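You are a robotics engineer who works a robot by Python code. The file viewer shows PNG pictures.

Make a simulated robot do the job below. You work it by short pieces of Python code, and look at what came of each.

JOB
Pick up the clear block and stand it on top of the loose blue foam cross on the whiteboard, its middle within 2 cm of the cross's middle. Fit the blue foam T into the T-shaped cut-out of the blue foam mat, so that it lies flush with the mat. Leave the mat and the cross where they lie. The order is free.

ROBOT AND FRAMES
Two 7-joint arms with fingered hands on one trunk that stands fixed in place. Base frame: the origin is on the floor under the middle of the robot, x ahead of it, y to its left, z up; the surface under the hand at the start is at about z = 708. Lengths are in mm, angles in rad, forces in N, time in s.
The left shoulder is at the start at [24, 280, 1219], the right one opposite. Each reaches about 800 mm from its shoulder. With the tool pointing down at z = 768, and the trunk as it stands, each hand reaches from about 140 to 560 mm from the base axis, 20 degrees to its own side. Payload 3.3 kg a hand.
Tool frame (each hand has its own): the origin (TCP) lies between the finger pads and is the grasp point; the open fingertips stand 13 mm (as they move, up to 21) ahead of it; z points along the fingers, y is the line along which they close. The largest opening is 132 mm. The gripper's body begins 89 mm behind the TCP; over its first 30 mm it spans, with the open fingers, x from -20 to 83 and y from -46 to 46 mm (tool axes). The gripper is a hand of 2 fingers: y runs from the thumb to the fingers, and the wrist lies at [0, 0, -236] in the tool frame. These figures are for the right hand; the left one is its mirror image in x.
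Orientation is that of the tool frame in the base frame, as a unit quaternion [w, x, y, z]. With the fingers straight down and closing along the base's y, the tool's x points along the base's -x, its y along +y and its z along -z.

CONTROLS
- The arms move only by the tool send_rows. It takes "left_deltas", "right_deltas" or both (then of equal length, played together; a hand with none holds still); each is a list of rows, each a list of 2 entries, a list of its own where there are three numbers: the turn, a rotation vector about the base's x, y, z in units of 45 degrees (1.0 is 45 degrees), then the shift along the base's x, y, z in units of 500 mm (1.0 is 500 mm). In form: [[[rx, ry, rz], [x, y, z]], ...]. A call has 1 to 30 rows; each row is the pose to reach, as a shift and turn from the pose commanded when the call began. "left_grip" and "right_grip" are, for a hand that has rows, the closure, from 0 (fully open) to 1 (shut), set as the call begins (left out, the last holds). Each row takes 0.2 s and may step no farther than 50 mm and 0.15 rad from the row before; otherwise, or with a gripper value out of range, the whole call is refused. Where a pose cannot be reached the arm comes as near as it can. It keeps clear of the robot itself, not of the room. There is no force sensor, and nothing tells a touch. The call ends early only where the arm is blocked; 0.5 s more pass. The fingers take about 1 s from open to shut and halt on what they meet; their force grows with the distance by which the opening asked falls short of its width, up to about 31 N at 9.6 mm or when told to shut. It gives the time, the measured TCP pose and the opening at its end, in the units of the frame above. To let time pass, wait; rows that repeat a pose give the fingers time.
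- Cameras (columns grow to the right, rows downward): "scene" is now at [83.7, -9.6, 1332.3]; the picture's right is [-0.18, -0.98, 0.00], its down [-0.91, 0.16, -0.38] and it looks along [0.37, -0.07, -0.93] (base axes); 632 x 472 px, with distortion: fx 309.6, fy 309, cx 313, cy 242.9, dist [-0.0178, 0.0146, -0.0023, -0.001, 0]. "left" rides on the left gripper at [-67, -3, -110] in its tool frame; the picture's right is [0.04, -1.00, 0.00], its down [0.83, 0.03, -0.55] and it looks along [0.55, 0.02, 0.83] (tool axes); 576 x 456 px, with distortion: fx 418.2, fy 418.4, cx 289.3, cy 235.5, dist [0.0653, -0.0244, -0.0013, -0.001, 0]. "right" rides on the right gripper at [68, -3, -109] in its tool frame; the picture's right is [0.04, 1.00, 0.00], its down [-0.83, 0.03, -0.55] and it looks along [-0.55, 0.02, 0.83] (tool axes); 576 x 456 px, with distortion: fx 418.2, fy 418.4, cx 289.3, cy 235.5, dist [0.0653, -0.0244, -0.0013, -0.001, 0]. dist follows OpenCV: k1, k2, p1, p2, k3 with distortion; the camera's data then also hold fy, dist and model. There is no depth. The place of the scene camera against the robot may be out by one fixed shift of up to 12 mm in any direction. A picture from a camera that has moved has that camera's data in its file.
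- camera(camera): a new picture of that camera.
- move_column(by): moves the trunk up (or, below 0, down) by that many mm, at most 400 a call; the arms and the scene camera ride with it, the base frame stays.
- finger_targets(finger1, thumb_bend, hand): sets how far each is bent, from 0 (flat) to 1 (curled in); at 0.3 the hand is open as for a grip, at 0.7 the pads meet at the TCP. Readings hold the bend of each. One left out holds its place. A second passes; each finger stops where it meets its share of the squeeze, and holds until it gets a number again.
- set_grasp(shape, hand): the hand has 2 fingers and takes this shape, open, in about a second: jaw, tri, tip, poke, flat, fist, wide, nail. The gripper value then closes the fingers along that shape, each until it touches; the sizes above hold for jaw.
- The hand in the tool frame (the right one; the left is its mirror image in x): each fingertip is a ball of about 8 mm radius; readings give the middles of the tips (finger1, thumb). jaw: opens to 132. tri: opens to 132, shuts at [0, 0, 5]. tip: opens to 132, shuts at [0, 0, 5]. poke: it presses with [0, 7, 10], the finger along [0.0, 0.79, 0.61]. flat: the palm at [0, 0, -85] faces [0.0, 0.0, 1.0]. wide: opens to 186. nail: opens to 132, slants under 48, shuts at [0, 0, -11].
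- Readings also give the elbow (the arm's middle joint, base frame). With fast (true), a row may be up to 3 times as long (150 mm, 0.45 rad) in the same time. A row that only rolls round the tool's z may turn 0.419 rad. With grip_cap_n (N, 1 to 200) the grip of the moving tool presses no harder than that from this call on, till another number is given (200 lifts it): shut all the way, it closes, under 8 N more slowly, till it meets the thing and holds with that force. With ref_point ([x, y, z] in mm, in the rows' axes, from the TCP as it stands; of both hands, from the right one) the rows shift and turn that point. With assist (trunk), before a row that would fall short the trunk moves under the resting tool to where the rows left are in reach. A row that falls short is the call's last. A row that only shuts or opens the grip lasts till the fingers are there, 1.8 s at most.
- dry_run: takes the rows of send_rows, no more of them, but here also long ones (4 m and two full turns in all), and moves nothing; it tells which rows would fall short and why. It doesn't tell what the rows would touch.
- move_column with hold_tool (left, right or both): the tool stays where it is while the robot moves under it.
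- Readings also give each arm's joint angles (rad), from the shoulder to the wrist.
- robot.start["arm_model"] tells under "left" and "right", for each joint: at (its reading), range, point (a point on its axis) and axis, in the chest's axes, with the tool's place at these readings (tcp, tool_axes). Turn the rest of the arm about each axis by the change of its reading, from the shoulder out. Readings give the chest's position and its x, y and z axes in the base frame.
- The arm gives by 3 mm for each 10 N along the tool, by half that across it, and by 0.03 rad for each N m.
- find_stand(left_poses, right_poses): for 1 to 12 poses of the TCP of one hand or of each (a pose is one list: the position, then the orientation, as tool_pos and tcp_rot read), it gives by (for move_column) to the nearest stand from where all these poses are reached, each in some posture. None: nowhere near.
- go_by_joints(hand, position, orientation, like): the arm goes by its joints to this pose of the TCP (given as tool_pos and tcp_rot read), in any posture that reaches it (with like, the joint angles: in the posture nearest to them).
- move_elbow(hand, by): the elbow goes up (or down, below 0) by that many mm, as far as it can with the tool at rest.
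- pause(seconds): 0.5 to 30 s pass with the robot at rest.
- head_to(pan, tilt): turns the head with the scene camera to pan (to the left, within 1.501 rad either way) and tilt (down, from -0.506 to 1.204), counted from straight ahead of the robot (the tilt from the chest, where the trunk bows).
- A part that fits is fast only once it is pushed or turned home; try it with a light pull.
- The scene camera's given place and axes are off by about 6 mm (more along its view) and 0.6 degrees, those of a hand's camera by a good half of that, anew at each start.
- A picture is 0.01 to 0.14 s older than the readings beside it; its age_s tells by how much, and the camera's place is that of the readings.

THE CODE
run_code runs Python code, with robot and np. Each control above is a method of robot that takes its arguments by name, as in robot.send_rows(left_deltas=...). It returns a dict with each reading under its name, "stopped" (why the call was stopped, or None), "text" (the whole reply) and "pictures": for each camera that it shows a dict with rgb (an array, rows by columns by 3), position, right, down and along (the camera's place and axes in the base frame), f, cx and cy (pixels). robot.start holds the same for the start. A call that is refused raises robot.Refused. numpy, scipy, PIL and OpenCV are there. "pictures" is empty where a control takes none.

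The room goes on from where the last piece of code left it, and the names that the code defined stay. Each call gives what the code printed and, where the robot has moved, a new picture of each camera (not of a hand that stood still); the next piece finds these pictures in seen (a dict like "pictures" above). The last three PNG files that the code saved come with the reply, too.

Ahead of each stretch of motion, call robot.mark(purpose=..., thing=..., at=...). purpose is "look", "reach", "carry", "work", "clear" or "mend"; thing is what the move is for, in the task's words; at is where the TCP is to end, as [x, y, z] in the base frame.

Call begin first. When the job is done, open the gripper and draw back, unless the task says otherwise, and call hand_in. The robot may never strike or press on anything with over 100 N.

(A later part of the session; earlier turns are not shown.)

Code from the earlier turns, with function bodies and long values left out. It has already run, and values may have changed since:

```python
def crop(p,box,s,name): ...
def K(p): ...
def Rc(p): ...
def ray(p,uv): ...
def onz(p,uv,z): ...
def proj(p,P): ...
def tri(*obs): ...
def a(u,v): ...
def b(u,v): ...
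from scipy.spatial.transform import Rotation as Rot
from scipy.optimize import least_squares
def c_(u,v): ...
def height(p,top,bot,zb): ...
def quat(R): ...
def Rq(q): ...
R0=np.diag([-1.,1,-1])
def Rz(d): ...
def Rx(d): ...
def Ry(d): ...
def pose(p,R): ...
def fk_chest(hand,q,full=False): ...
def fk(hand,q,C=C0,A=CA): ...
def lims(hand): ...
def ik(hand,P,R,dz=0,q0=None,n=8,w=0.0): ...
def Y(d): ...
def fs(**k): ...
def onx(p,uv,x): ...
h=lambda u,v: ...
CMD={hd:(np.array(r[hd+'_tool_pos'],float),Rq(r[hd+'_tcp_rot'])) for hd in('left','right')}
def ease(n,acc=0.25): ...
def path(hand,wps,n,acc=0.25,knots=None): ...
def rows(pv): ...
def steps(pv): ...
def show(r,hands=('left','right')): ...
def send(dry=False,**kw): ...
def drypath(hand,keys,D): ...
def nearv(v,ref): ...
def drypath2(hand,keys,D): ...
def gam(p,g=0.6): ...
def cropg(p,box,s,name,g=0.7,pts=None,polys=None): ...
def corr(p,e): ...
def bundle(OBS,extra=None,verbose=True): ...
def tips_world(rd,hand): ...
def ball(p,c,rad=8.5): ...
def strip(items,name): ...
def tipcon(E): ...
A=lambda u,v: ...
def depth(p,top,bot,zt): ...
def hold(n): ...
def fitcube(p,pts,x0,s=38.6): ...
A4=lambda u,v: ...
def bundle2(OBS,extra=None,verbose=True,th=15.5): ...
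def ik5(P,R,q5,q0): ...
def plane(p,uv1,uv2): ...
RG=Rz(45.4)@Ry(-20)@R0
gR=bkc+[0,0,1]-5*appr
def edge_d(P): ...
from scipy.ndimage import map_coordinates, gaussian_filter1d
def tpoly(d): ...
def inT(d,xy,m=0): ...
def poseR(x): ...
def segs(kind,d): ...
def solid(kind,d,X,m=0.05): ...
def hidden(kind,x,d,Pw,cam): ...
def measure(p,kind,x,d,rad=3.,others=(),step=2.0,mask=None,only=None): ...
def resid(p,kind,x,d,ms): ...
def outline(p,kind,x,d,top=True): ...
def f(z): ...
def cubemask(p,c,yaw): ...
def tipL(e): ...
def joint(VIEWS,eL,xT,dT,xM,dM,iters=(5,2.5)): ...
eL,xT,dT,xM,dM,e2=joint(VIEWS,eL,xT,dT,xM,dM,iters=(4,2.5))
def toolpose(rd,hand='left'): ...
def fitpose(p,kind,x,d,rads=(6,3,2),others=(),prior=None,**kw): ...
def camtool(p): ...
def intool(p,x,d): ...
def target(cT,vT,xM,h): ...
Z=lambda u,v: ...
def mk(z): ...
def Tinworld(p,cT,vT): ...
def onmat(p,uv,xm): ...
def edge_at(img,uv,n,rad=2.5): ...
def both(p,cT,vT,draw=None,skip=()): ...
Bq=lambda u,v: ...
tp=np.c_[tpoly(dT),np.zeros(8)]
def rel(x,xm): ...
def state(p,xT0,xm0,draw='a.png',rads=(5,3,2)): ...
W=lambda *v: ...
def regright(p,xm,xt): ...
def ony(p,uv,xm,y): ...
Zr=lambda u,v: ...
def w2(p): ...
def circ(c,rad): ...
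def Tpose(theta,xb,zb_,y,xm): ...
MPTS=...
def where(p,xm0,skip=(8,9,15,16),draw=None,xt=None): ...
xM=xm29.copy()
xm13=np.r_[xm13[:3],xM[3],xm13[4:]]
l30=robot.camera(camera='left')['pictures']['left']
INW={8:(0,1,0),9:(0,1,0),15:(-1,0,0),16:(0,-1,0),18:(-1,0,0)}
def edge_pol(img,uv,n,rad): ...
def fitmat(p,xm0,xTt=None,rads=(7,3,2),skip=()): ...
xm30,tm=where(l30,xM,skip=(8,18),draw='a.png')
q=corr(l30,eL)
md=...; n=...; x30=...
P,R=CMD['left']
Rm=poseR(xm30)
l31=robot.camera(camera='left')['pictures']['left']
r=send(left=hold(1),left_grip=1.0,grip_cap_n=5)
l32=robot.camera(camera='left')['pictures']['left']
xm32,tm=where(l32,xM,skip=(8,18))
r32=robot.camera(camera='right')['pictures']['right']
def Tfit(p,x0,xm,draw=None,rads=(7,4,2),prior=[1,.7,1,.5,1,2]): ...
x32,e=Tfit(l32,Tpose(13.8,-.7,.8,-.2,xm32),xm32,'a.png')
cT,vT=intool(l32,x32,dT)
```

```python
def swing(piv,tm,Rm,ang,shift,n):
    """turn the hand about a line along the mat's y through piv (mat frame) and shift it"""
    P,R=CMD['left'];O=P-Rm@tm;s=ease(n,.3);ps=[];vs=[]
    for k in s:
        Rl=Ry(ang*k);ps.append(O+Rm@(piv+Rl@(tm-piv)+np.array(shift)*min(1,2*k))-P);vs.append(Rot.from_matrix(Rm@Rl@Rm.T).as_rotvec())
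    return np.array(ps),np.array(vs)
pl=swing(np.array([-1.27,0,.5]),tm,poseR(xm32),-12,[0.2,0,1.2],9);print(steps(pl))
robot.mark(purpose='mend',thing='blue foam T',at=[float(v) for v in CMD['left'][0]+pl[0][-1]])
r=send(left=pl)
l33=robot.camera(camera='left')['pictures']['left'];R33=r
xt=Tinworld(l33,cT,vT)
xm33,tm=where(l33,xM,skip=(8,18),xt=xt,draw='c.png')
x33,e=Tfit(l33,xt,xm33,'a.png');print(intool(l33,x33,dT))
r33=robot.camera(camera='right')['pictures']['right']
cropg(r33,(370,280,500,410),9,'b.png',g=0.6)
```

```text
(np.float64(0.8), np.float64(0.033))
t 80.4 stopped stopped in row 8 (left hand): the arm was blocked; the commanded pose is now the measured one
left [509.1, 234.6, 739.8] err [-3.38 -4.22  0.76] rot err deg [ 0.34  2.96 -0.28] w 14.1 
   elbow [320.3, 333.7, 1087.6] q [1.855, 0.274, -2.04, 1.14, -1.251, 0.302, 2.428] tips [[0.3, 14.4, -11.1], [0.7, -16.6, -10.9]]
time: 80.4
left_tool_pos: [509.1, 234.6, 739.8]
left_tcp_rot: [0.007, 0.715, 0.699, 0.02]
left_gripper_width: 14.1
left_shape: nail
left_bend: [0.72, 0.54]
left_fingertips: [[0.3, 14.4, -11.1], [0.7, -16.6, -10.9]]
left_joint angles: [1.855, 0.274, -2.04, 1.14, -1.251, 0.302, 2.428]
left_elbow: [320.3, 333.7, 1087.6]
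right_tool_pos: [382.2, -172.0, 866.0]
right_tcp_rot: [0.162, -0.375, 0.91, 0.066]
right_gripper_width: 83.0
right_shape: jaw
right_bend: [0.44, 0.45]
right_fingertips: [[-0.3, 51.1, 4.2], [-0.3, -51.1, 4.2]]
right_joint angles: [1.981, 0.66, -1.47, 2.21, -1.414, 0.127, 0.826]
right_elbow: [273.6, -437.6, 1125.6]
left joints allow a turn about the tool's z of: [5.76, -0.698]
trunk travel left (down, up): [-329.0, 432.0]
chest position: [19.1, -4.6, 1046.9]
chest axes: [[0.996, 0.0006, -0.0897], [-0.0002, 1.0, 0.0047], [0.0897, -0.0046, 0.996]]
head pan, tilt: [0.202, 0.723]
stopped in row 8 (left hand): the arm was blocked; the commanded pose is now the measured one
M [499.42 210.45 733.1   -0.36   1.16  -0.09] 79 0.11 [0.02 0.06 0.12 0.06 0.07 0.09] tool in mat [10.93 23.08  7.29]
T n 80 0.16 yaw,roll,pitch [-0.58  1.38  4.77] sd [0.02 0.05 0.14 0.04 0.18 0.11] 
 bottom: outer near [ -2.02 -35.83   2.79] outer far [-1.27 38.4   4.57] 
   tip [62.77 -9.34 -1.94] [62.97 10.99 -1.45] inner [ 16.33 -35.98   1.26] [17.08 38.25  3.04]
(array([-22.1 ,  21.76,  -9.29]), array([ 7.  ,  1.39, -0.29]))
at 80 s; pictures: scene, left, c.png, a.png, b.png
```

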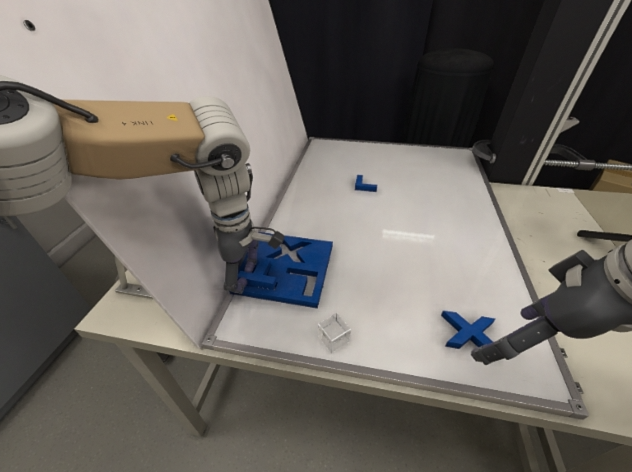

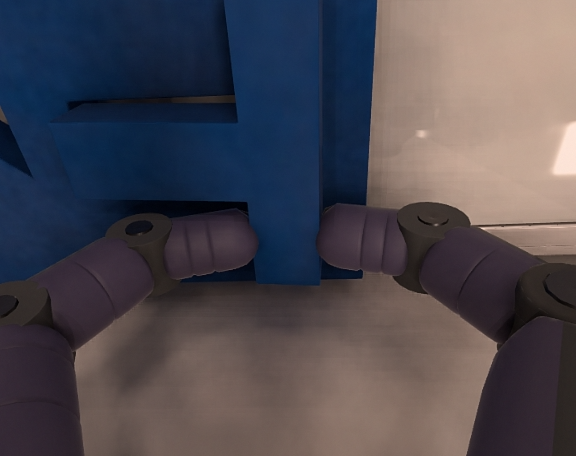

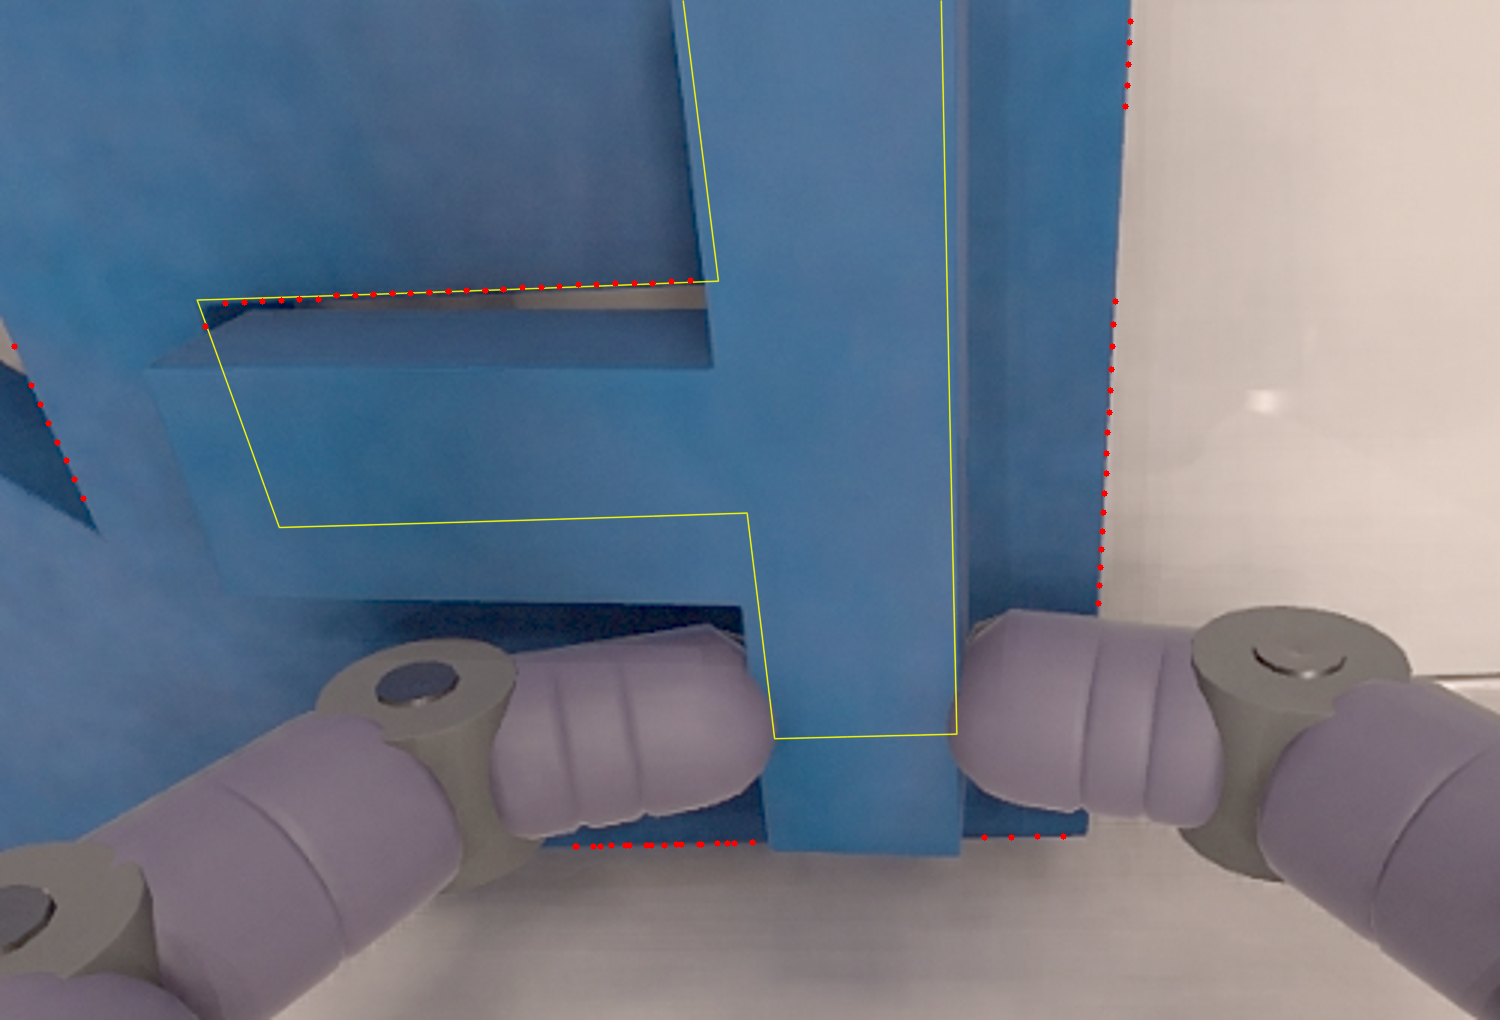

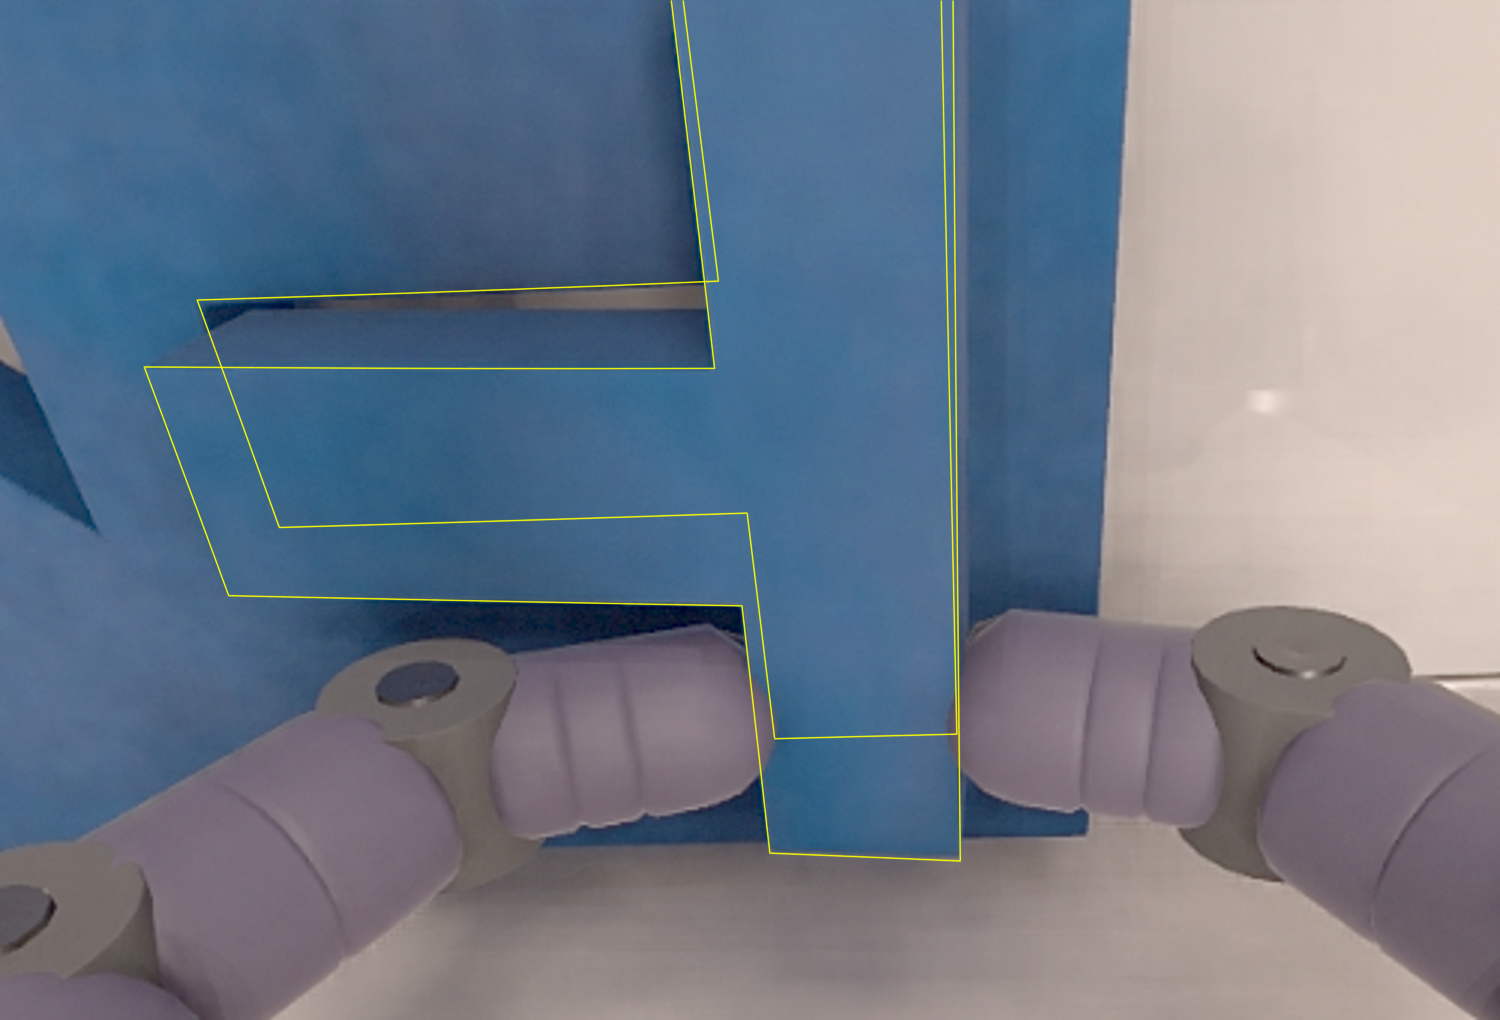

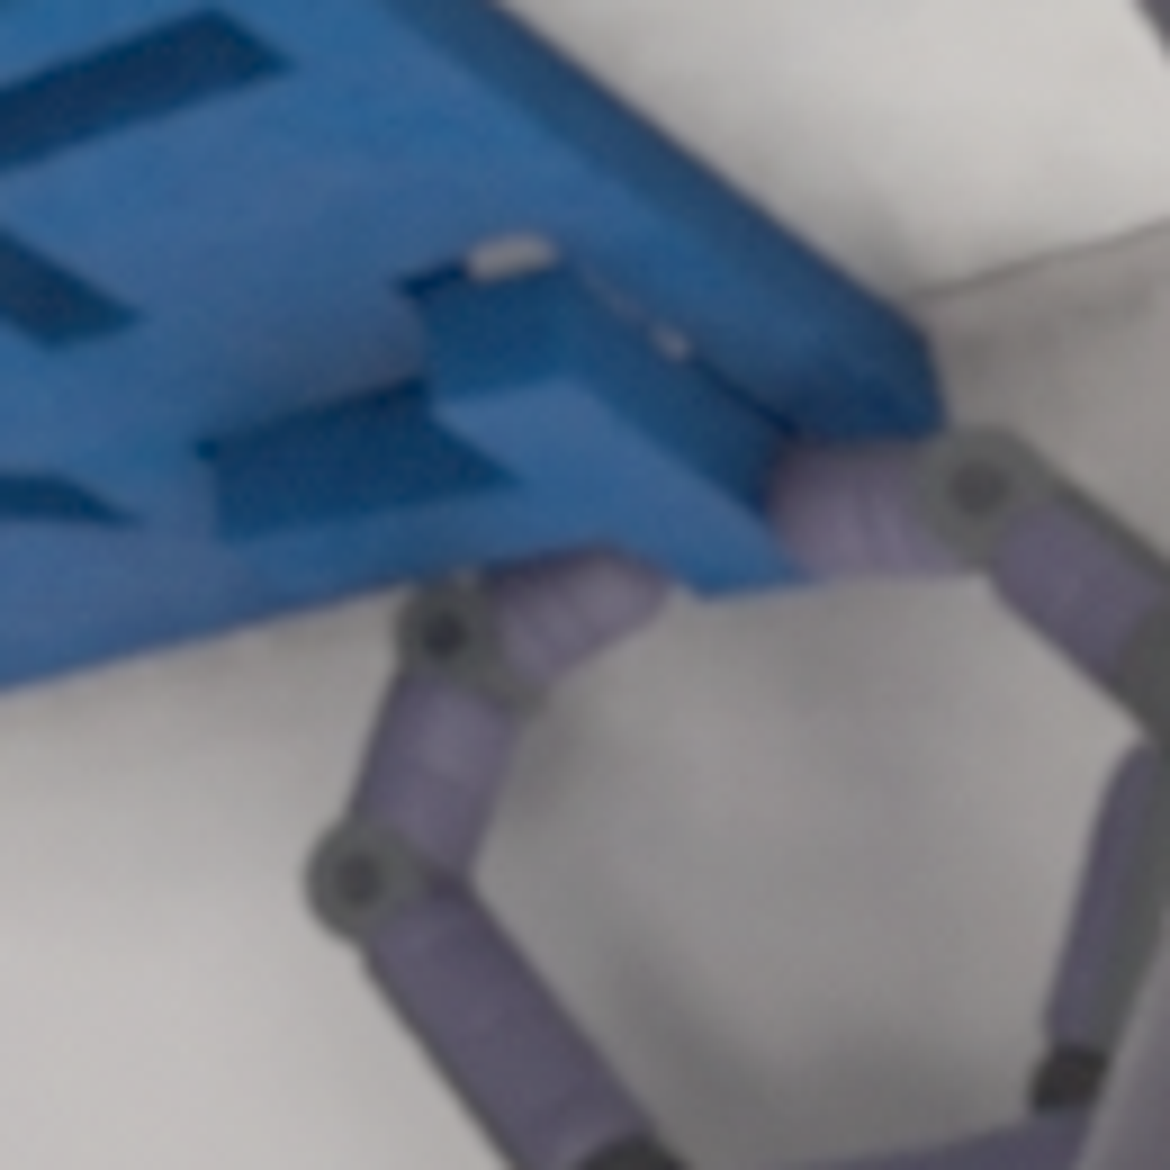

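```python
print(edge_d(r['left_elbow']))
CMD['left']=(np.array(r['left_tool_pos']),Rq(r['left_tcp_rot']))
cT,vT=intool(l33,x33,dT)
P,R=CMD['left']
robot.mark(purpose='mend',thing='left elbow, off the side board',at=[float(v) for v in P+[0,0,9]])
r=send(left=path('left',[(P+[0,0,9],Ry(2.5)@R)],4))
print(r['chest position'],r['chest axes'],edge_d(r['left_elbow']))
Cn=np.array(r['chest position']);An=np.array(r['chest axes']).T
p_,r_,pts=fk('left',r['left_joint angles'],Cn,An);off=np.array(r['left_tool_pos'])-p_;eoff=np.array(r['left_elbow'])-pts[3];print(off,eoff)
for ph in(0,-3,-6):
  for q5 in(-1.25,-1.15,-1.05,-.95,-.85):
    q,pts=ik5(np.array([511,237,737.]),Ry(ph)@Y(269),q5,np.array(r['left_joint angles']));print(ph,q5,q,pts[3]+eoff,edge_d(pts[3]+eoff).round())
```

```text
61.19202774581196
t 82.0 stopped None
left [511.0, 233.8, 750.3] err [ 1.9 -0.8  1.5] rot err deg [0.11 0.01 0.02] w 14.1 
   elbow [324.5, 320.0, 1093.3] q [1.873, 0.218, -2.063, 1.042, -1.3, 0.389, 2.374] tips [[0.3, 14.4, -11.1], [0.7, -16.6, -10.9]]
[23.1, -0.3, 1047.4] [[0.9957, 0.0, -0.0932], [0.0, 1.0, 0.0004], [0.0932, -0.0004, 0.9957]] 69.2203109443887
[ 3.19  0.33 -2.85] [-0.48  3.06 -1.95]
0 -1.25 [ 1.85  0.24 -2.08  1.06 -1.25  0.39  2.39] [ 324.39  327.43 1087.  ] 62.0
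0 -1.15 [ 1.9   0.23 -2.19  1.11 -1.15  0.46  2.46] [ 323.01  324.81 1097.83] 67.0
0 -1.05 [ 1.94  0.21 -2.3   1.15 -1.05  0.51  2.53] [ 321.53  321.37 1107.65] 73.0
0 -0.95 [ 1.98  0.19 -2.39  1.18 -0.95  0.56  2.6 ] [ 319.99  317.23 1116.51] 79.0
0 -0.85 [ 2.01  0.17 -2.48  1.22 -0.85  0.6   2.67] [ 318.43  312.49 1124.45] 85.0
-3 -1.25 [ 1.85  0.31 -2.01  1.17 -1.25  0.27  2.44] [ 321.13  345.08 1085.97] 54.0
-3 -1.15 [ 1.9   0.29 -2.13  1.21 -1.15  0.34  2.5 ] [ 319.88  341.34 1098.44] 59.0
-3 -1.05 [ 1.95  0.27 -2.24  1.25 -1.05  0.4   2.57] [ 318.48  336.64 1109.73] 64.0
-3 -0.95 [ 1.99  0.24 -2.34  1.28 -0.95  0.45  2.63] [ 316.99  331.13 1119.9 ] 71.0
-3 -0.85 [ 2.03  0.21 -2.44  1.31 -0.85  0.49  2.69] [ 315.44  324.94 1128.99] 78.0
-6 -1.25 [ 1.83  0.36 -1.95  1.27 -1.25  0.16  2.48] [ 317.7   360.17 1083.22] 50.0
-6 -1.15 [ 1.89  0.34 -2.08  1.31 -1.15  0.23  2.54] [ 316.63  355.82 1097.25] 54.0
-6 -1.05 [ 1.95  0.32 -2.19  1.34 -1.05  0.29  2.6 ] [ 315.38  350.26 1110.03] 59.0
-6 -0.95 [ 2.    0.29 -2.3   1.37 -0.95  0.34  2.66] [ 313.99  343.73 1121.56] 65.0
-6 -0.85 [ 2.04  0.25 -2.41  1.39 -0.85  0.39  2.72] [ 312.51  336.37 1131.86] 73.0
at 82 s; pictures: scene, left
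```

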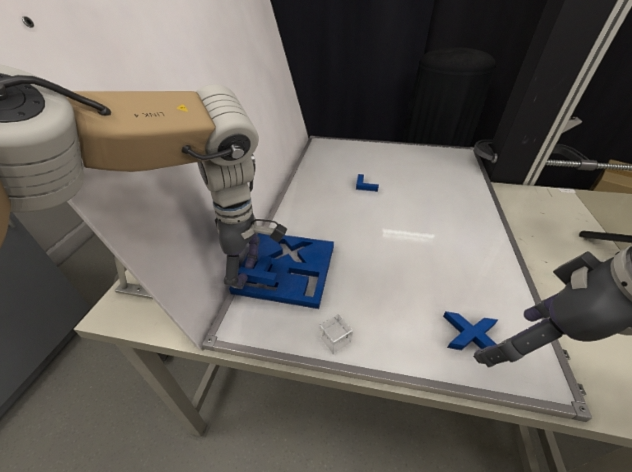

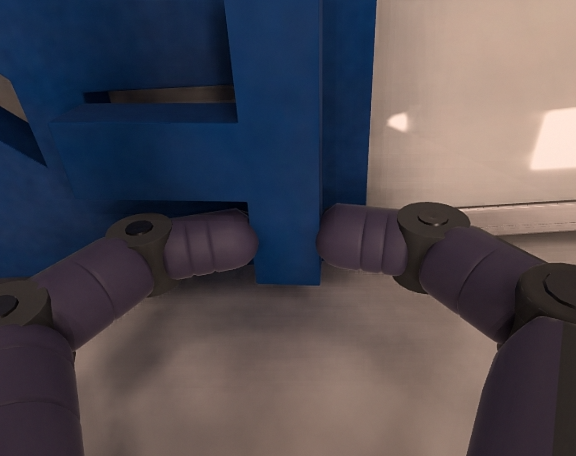

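```python
R34=r;Cn0,An0=Cn.copy(),An.copy()
for up in(0,40,70,100):
    k=up/170;Cn=Cn0+k*(np.array([7.5,0,1218.5])-Cn0);An=Ry(np.degrees(0.0932+k*(0.0235-0.0932)))
    for ph in(-5,):
      for q5 in(-1.25,-1.05,-.9,-.75):
        q,pts=ik5(np.array([511,236,737.]),Ry(ph)@Y(269),q5,np.array(r['left_joint angles']));print(up,ph,q5,q,pts[3]+eoff,edge_d(pts[3]+eoff).round())
Cn,An=Cn0,An0
print(fs(right_poses=[pose(gR,RG),pose((479,-188,760),Rz(10)@Ry(-20)@R0)]))
```

```text
0 -5 -1.25 [ 1.84  0.34 -1.96  1.24 -1.25  0.2   2.47] [ 319.03  354.64 1084.25] 51.0
0 -5 -1.05 [ 1.95  0.3  -2.21  1.31 -1.05  0.33  2.59] [ 316.56  345.15 1110.04] 61.0
0 -5 -0.9 [ 2.02  0.25 -2.37  1.35 -0.9   0.4   2.68] [ 314.36  335.53 1126.19] 71.0
0 -5 -0.75 [ 2.07  0.21 -2.51  1.38 -0.75  0.46  2.78] [ 312.02  324.32 1139.72] 83.0
40 -5 -1.25 [ 1.69  0.33 -1.89  1.14 -1.25  0.1   2.39] [ 319.17  350.16 1088.96] 53.0
40 -5 -1.05 [ 1.81  0.29 -2.16  1.22 -1.05  0.25  2.53] [ 319.46  341.91 1115.97] 61.0
40 -5 -0.9 [ 1.88  0.25 -2.33  1.27 -0.9   0.34  2.63] [ 318.95  332.89 1132.8 ] 71.0
40 -5 -0.75 [ 1.93  0.2  -2.49  1.3  -0.75  0.4   2.74] [ 318.01  322.12 1146.86] 83.0
70 -5 -1.25 [ 1.57  0.31 -1.81  1.04 -1.25  0.02  2.3 ] [ 316.85  343.78 1091.52] 59.0
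70 -5 -1.05 [ 1.69  0.27 -2.12  1.13 -1.05  0.21  2.47] [ 319.29  337.   1119.2 ] 65.0
70 -5 -0.9 [ 1.77  0.23 -2.3   1.18 -0.9   0.3   2.59] [ 320.06  328.83 1136.28] 74.0
70 -5 -0.75 [ 1.83  0.19 -2.47  1.22 -0.75  0.37  2.7 ] [ 320.19  318.79 1150.49] 85.0
100 -5 -1.25 [ 1.45  0.27 -1.71  0.9  -1.25 -0.06  2.18] [ 312.22  333.66 1093.32] 68.0
100 -5 -1.05 [ 1.58  0.25 -2.07  1.01 -1.05  0.16  2.39] [ 316.87  329.12 1121.48] 73.0
100 -5 -0.9 [ 1.66  0.21 -2.27  1.07 -0.9   0.27  2.53] [ 318.88  322.36 1138.5 ] 80.0
100 -5 -0.75 [ 1.72  0.17 -2.45  1.12 -0.75  0.35  2.65] [ 320.03  313.56 1152.62] 90.0
0.0
at 82 s; pictures: scene
```

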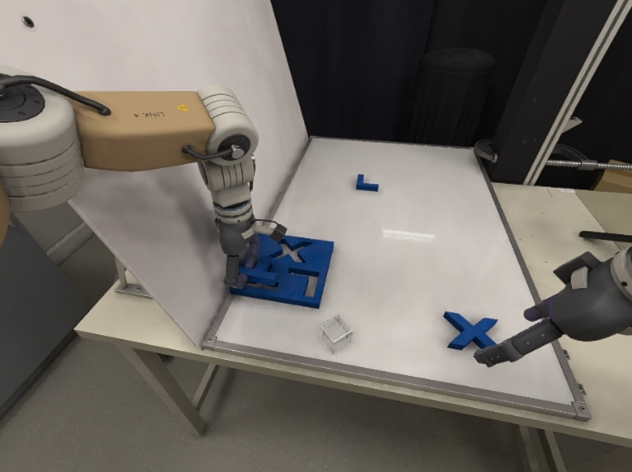

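```python
robot.mark(purpose='mend',thing='left elbow, off the side board',at=[float(v) for v in CMD['left'][0]])
r=robot.move_elbow(hand='left',by=45);show(r,['left']);print(edge_d(r['left_elbow']),r['chest position'])
l35=robot.camera(camera='left')['pictures']['left'];R35=r
xM=xm33+[0,2,0,0,0,0];xm13=np.r_[xm13[:3],-0.4,0.8,-0.1]
xt=Tinworld(l35,cT,vT)
xm35,tm=where(l35,xM,skip=(8,18),xt=xt,draw='c.png')
x35,e=Tfit(l35,xt,xm35,'a.png');print(intool(l35,x35,dT))
```

```text
t 83.1 stopped None
left [510.5, 233.8, 750.5] err [ 1.4 -0.8  1.7] rot err deg [ 0.19 -0.07  0.02] w 14.1 
   elbow [315.2, 302.7, 1136.0] q [2.061, 0.131, -2.517, 1.23, -0.838, 0.641, 2.695] tips [[0.3, 14.4, -11.1], [0.7, -16.6, -10.9]]
97.42288025736933 [23.4, -0.9, 1045.0]
M [498.55 210.6  731.95  -0.21   0.79  -0.22] 68 0.07 [0.04 0.06 0.16 0.07 0.1  0.15] tool in mat [12.65 23.67 16.96]
T n 88 0.31 yaw,roll,pitch [-0.69 -0.92  8.12] sd [0.02 0.07 0.18 0.07 0.18 0.14] 
 bottom: outer near [ -1.43 -36.71  16.81] outer far [-0.54 37.53 15.62] 
   tip [ 62.98 -10.61   7.23] [63.23  9.72  6.91] inner [ 16.8  -36.97  14.21] [17.69 37.27 13.02]
(array([-22.96,  21.11, -11.3 ]), array([ 7.66, -1.23, -0.35]))
at 83 s; pictures: scene, c.png, a.png
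```

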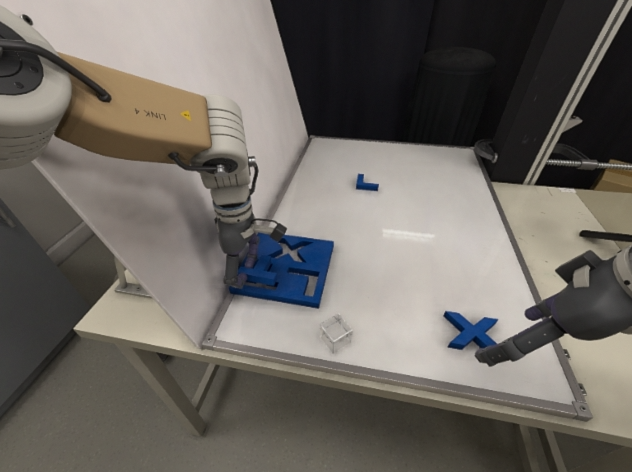

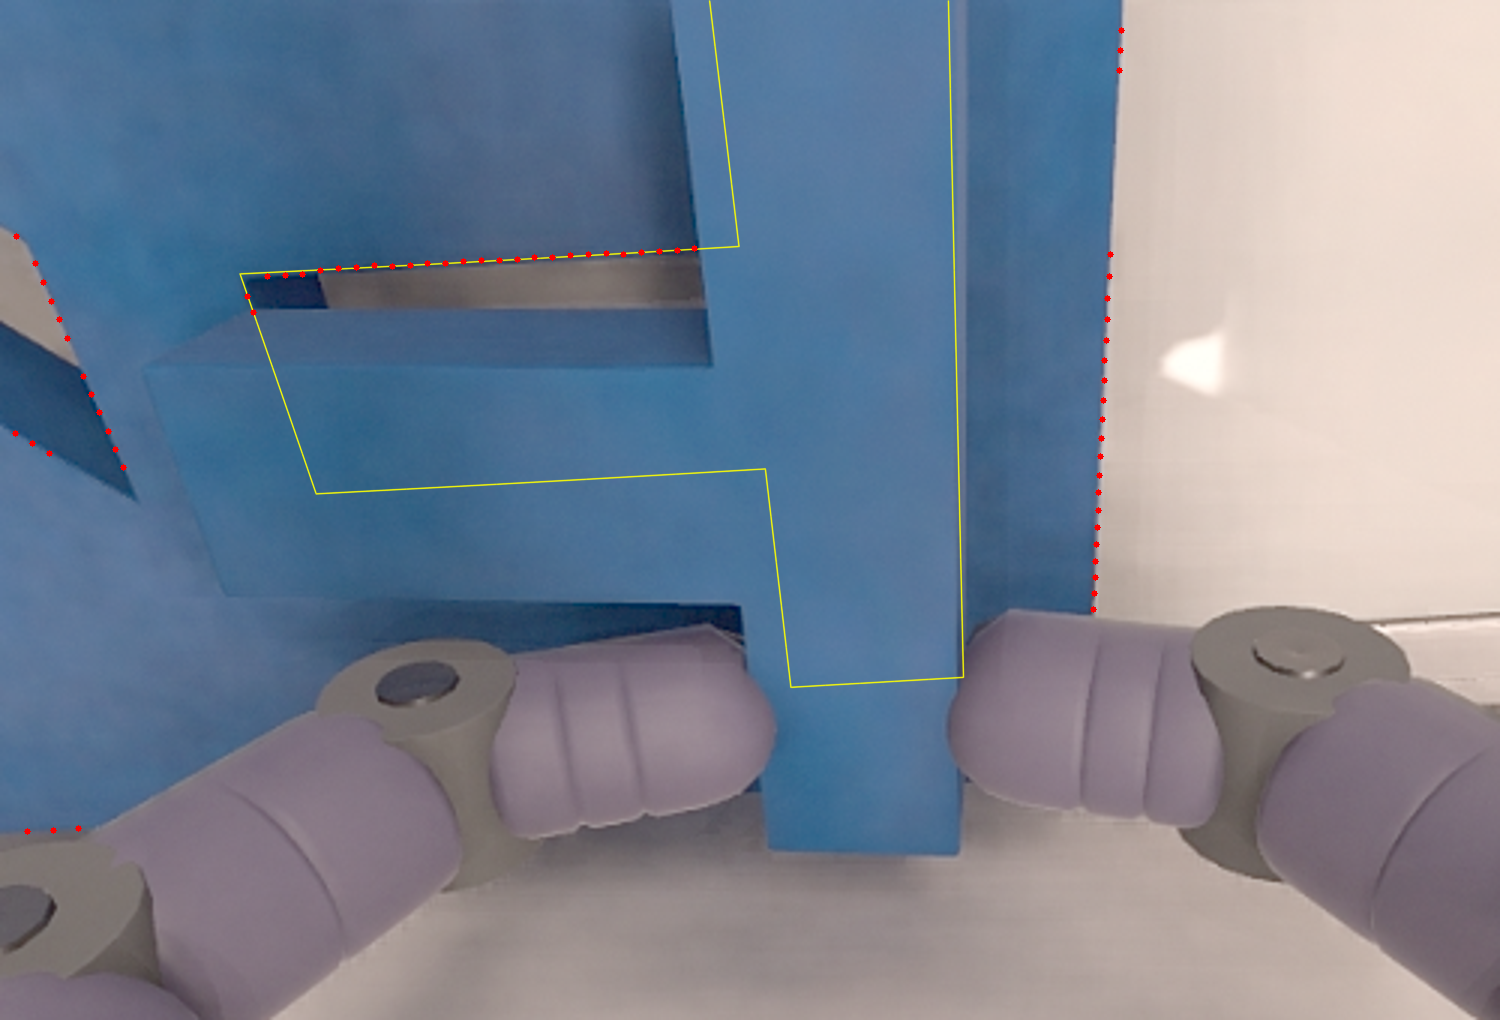

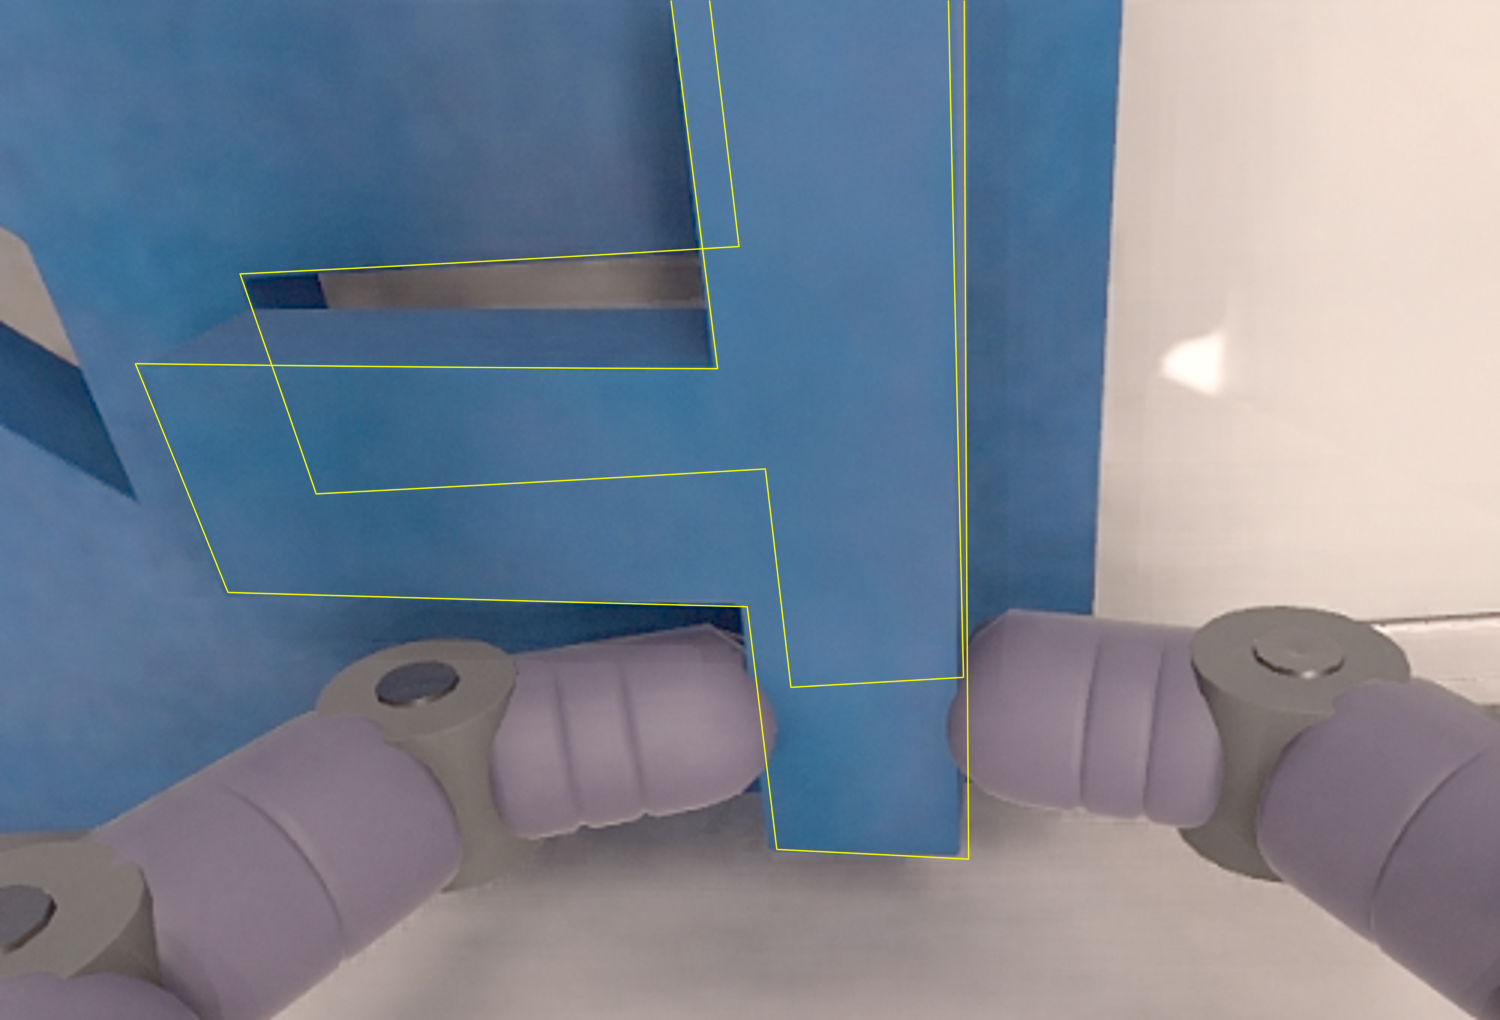

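```python
def avgpic(cam,n=4):
    ps=[robot.camera(camera=cam)['pictures'][cam] for _ in range(n)];p=dict(ps[0]);p['rgb']=np.mean([a_['rgb'] for a_ in ps],0);return p
def enh(p,box,s,name,polys=None,lo=15,hi=95):
    g=np.clip((p['rgb'][...,1]*.5+p['rgb'][...,2]*.5-lo)/(hi-lo),0,1)*255;q=dict(p);q['rgb']=np.repeat(g[...,None],3,2).astype(np.uint8)
    return cropg(q,box,s,name,g=1.0,polys=polys)
l35a=avgpic('left')
En=enh(l35a,(30,0,380,300),4,'a.png',lo=15,hi=80)
r35=avgpic('right');cropg(r35,(370,280,500,410),9,'b.png',g=0.6)
```

```text
at 83 s; pictures: a.png, b.png
```

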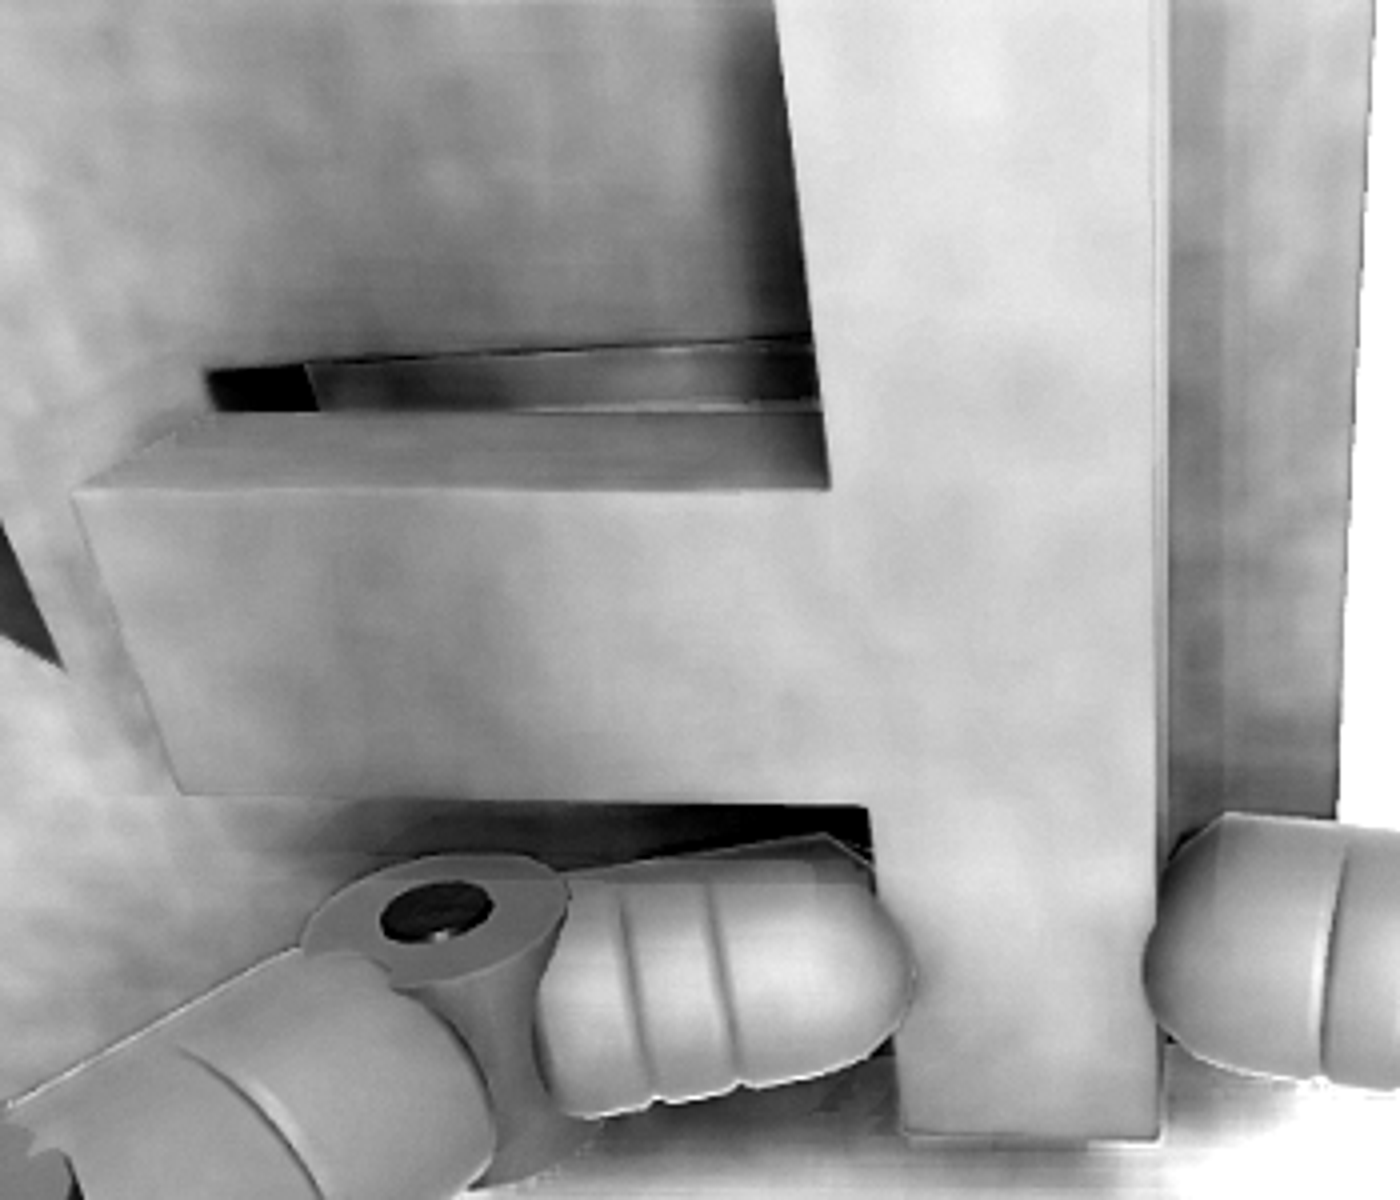

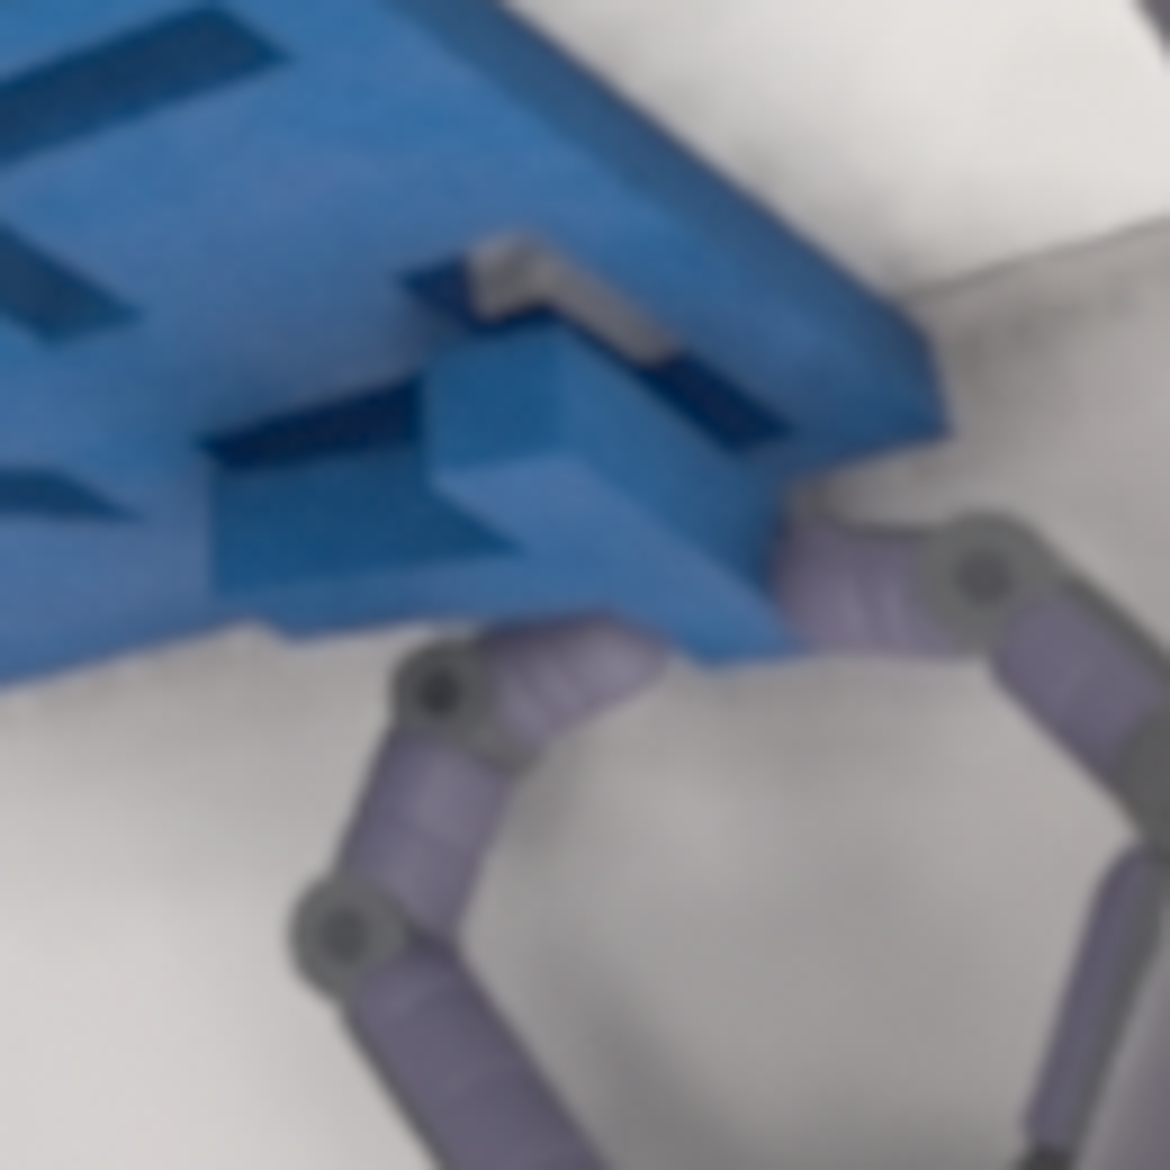

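```python
V16=np.vstack([tp,tp-[0,0,dT[5]]])
def manfit(q,pts,lines,x0):
    def f(z):
        Vw=V16@poseR(z).T+z[:3];res=[(proj(q,Vw[i])[0]-uv) for i,uv in pts]
        for (i,j),uv in lines:
            o,d=ray(q,uv);n=np.cross(Vw[i]-o,Vw[j]-o);res.append([418*(n@d)/np.linalg.norm(n)])
        return np.concatenate(res)
    s=least_squares(f,x0);return s.x,s.fun
q=corr(l35a,eL)
pts=[(2,En(831,490)),(3,En(72,492)),(4,En(183,793)),(5,En(868,806)),(6,En(903,1134)),(7,En(1158,1140))]
lines=[((1,2),En(776,5)),((1,2),En(803,250)),((0,7),En(1151,20)),((0,7),En(1151,400)),((8,15),En(1169,20)),((8,15),En(1168,400)),((8,15),En(1168,820)),((10,11),En(240,412)),((10,11),En(800,411))]
x35,res=manfit(q,pts,lines,xt);print(res)
xm35,tm=where(l35a,xM,skip=(8,18),xt=x35)
def report(x,xm):
    V=rel(x,xm);e=Rot.from_matrix(poseR(xm).T@poseR(x)).as_euler('ZXY',degrees=True)
    print('yaw,roll,pitch',e,'\n bottom: outer near',V[8],'outer far',V[15],'\n   tip',V[11],V[12],'inner',V[9],V[14]);return V,e
V,e=report(x35,xm35);cT,vT=intool(l35a,x35,dT);print(cT,vT)
qr=regright(r35,xm35,None)
cropg(r35,(370,280,500,410),9,'b.png',g=0.6,polys=[outline(qr,'T',x35,dT),outline(qr,'T',x35,dT,False),outline(qr,'M',xm35,dM)])
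```

```text
[ 0.29  0.37 -0.38 -0.69  0.19 -0.    0.06 -0.09  0.48 -0.44 -0.15  0.48 -0.19  0.21 -0.26  0.22 -0.36 -0.12  0.04  0.26  0.22]
M [498.54 210.62 731.89  -0.22   0.78  -0.27] 68 0.08 [0.05 0.06 0.18 0.07 0.11 0.17] tool in mat [12.68 23.66 17.01]
yaw,roll,pitch [-1.01  1.24  7.09] 
 bottom: outer near [ -0.63 -35.09  12.47] outer far [ 0.68 39.14 14.07] 
   tip [64.09 -9.04  5.07] [64.45 11.28  5.51] inner [ 17.64 -35.36  10.2 ] [18.95 38.86 11.8 ]
[-21.97  21.85  -8.95] [ 6.58  0.93 -0.16]
at 83 s; pictures: b.png
```

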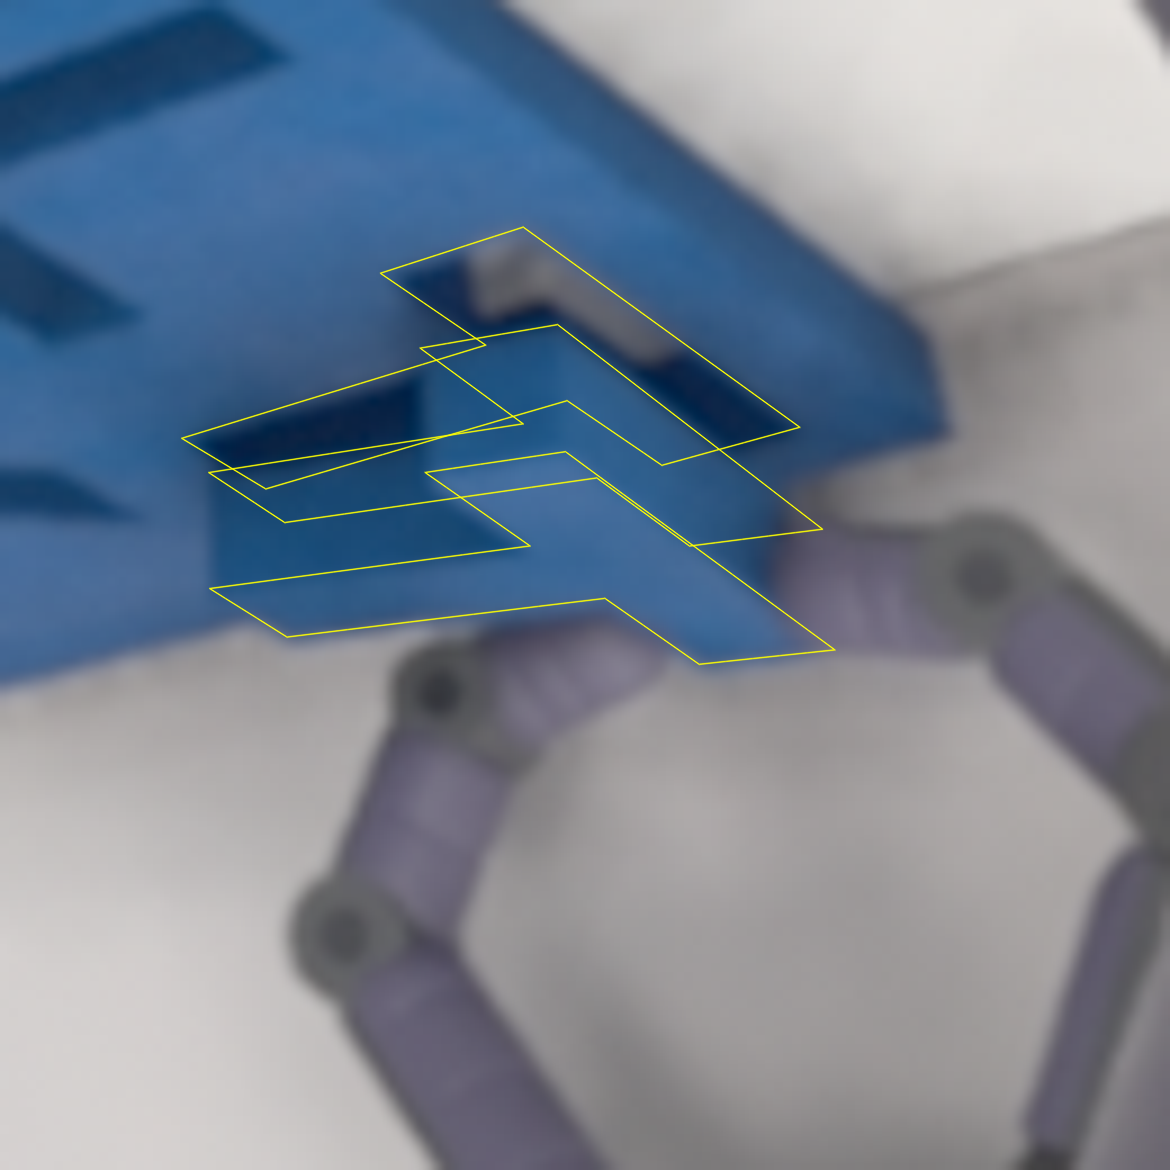

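```python
def goal(xt,xm,p,theta,xb,yb,zb_):
    """hand pose that puts the T's outer bottom edge at (xb,yb,zb_) in the mat, pitched by theta"""
    xg=Tpose(theta,xb,zb_,yb,xm);dR=poseR(xg)@poseR(xt).T;Pt,Rt=camtool(p)
    P,R=CMD['left'];return P+(xg[:3]+dR@(Pt-xt[:3])-Pt),dR@R
Pg,Rg=goal(x35,xm35,l35a,3,0.6,0,4.4);print(Pg-CMD['left'][0],np.degrees(Rot.from_matrix(Rg@CMD['left'][1].T).as_rotvec()))
Cn=np.array(R35['chest position']);An=np.array(R35['chest axes']).T
for q5 in(-.9,-.8):
    q_,pts=ik5(Pg+[1.4,-.8,1.7],Rg,q5,np.array(R35['left_joint angles']));print(q_,edge_d(pts[3]+eoff).round())
pl=path('left',[(Pg+[0,0,4],Rg),(Pg,Rg)],7,knots=[0,.7,1])
rr=send(dry=True,left=pl)
if rr['text'].startswith('every row'):
    robot.mark(purpose='mend',thing='blue foam T',at=[float(v) for v in Pg-[0,0,7.5]])
    r=send(left=pl);print(edge_d(r['left_elbow']),r['chest position'])
    l36=avgpic('left',2);R36=r
    xM=xm35.copy();xm13=np.r_[xm13[:3],xM[3],0.8,-0.15]
    xt=Tinworld(l36,cT,vT);xm36,tm=where(l36,xM,skip=(8,),xt=xt,draw='c.png');report(xt,xm36)
    q=corr(l36,eL);En=enh(l36,(30,0,380,300),4,'a.png',lo=15,hi=80)
```

```text
[-0.04 -1.68 -8.5 ] [-1.29 -4.08  0.91]
[ 2.03  0.23 -2.38  1.33 -0.9   0.46  2.69] 76.0
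[ 2.07  0.2  -2.47  1.35 -0.8   0.49  2.76] 84.0
[(np.float64(2.3), np.float64(0.027))]
every row is in reach
left fingertips at the last pose, as now bent (base frame): [[525.0, 233.0, 752.0], [494.0, 233.0, 750.0]]
t 84.9 stopped None
left [511.5, 233.6, 739.4] err [ 2.44  0.68 -0.9 ] rot err deg [-0.1   0.05 -0.11] w 14.1 
   elbow [316.0, 336.7, 1121.3] q [1.981, 0.26, -2.286, 1.295, -0.993, 0.407, 2.628] tips [[0.3, 14.4, -11.1], [0.7, -16.6, -10.9]]
68.27288252893148 [23.3, -0.0, 1047.3]
M [498.41 211.42 732.8   -0.34   1.19  -0.06] 92 0.1 [0.03 0.06 0.14 0.05 0.07 0.11] tool in mat [13.11 22.99  6.79]
yaw,roll,pitch [ 0.   -0.48  2.86] 
 bottom: outer near [  1.11 -36.09   3.12] outer far [ 1.11 38.15  2.5 ] 
   tip [65.77 -9.1  -0.33] [65.77 11.23 -0.5 ] inner [ 19.5 -36.1   2.2] [19.5  38.15  1.58]
at 85 s; pictures: scene, left, c.png, a.png
```

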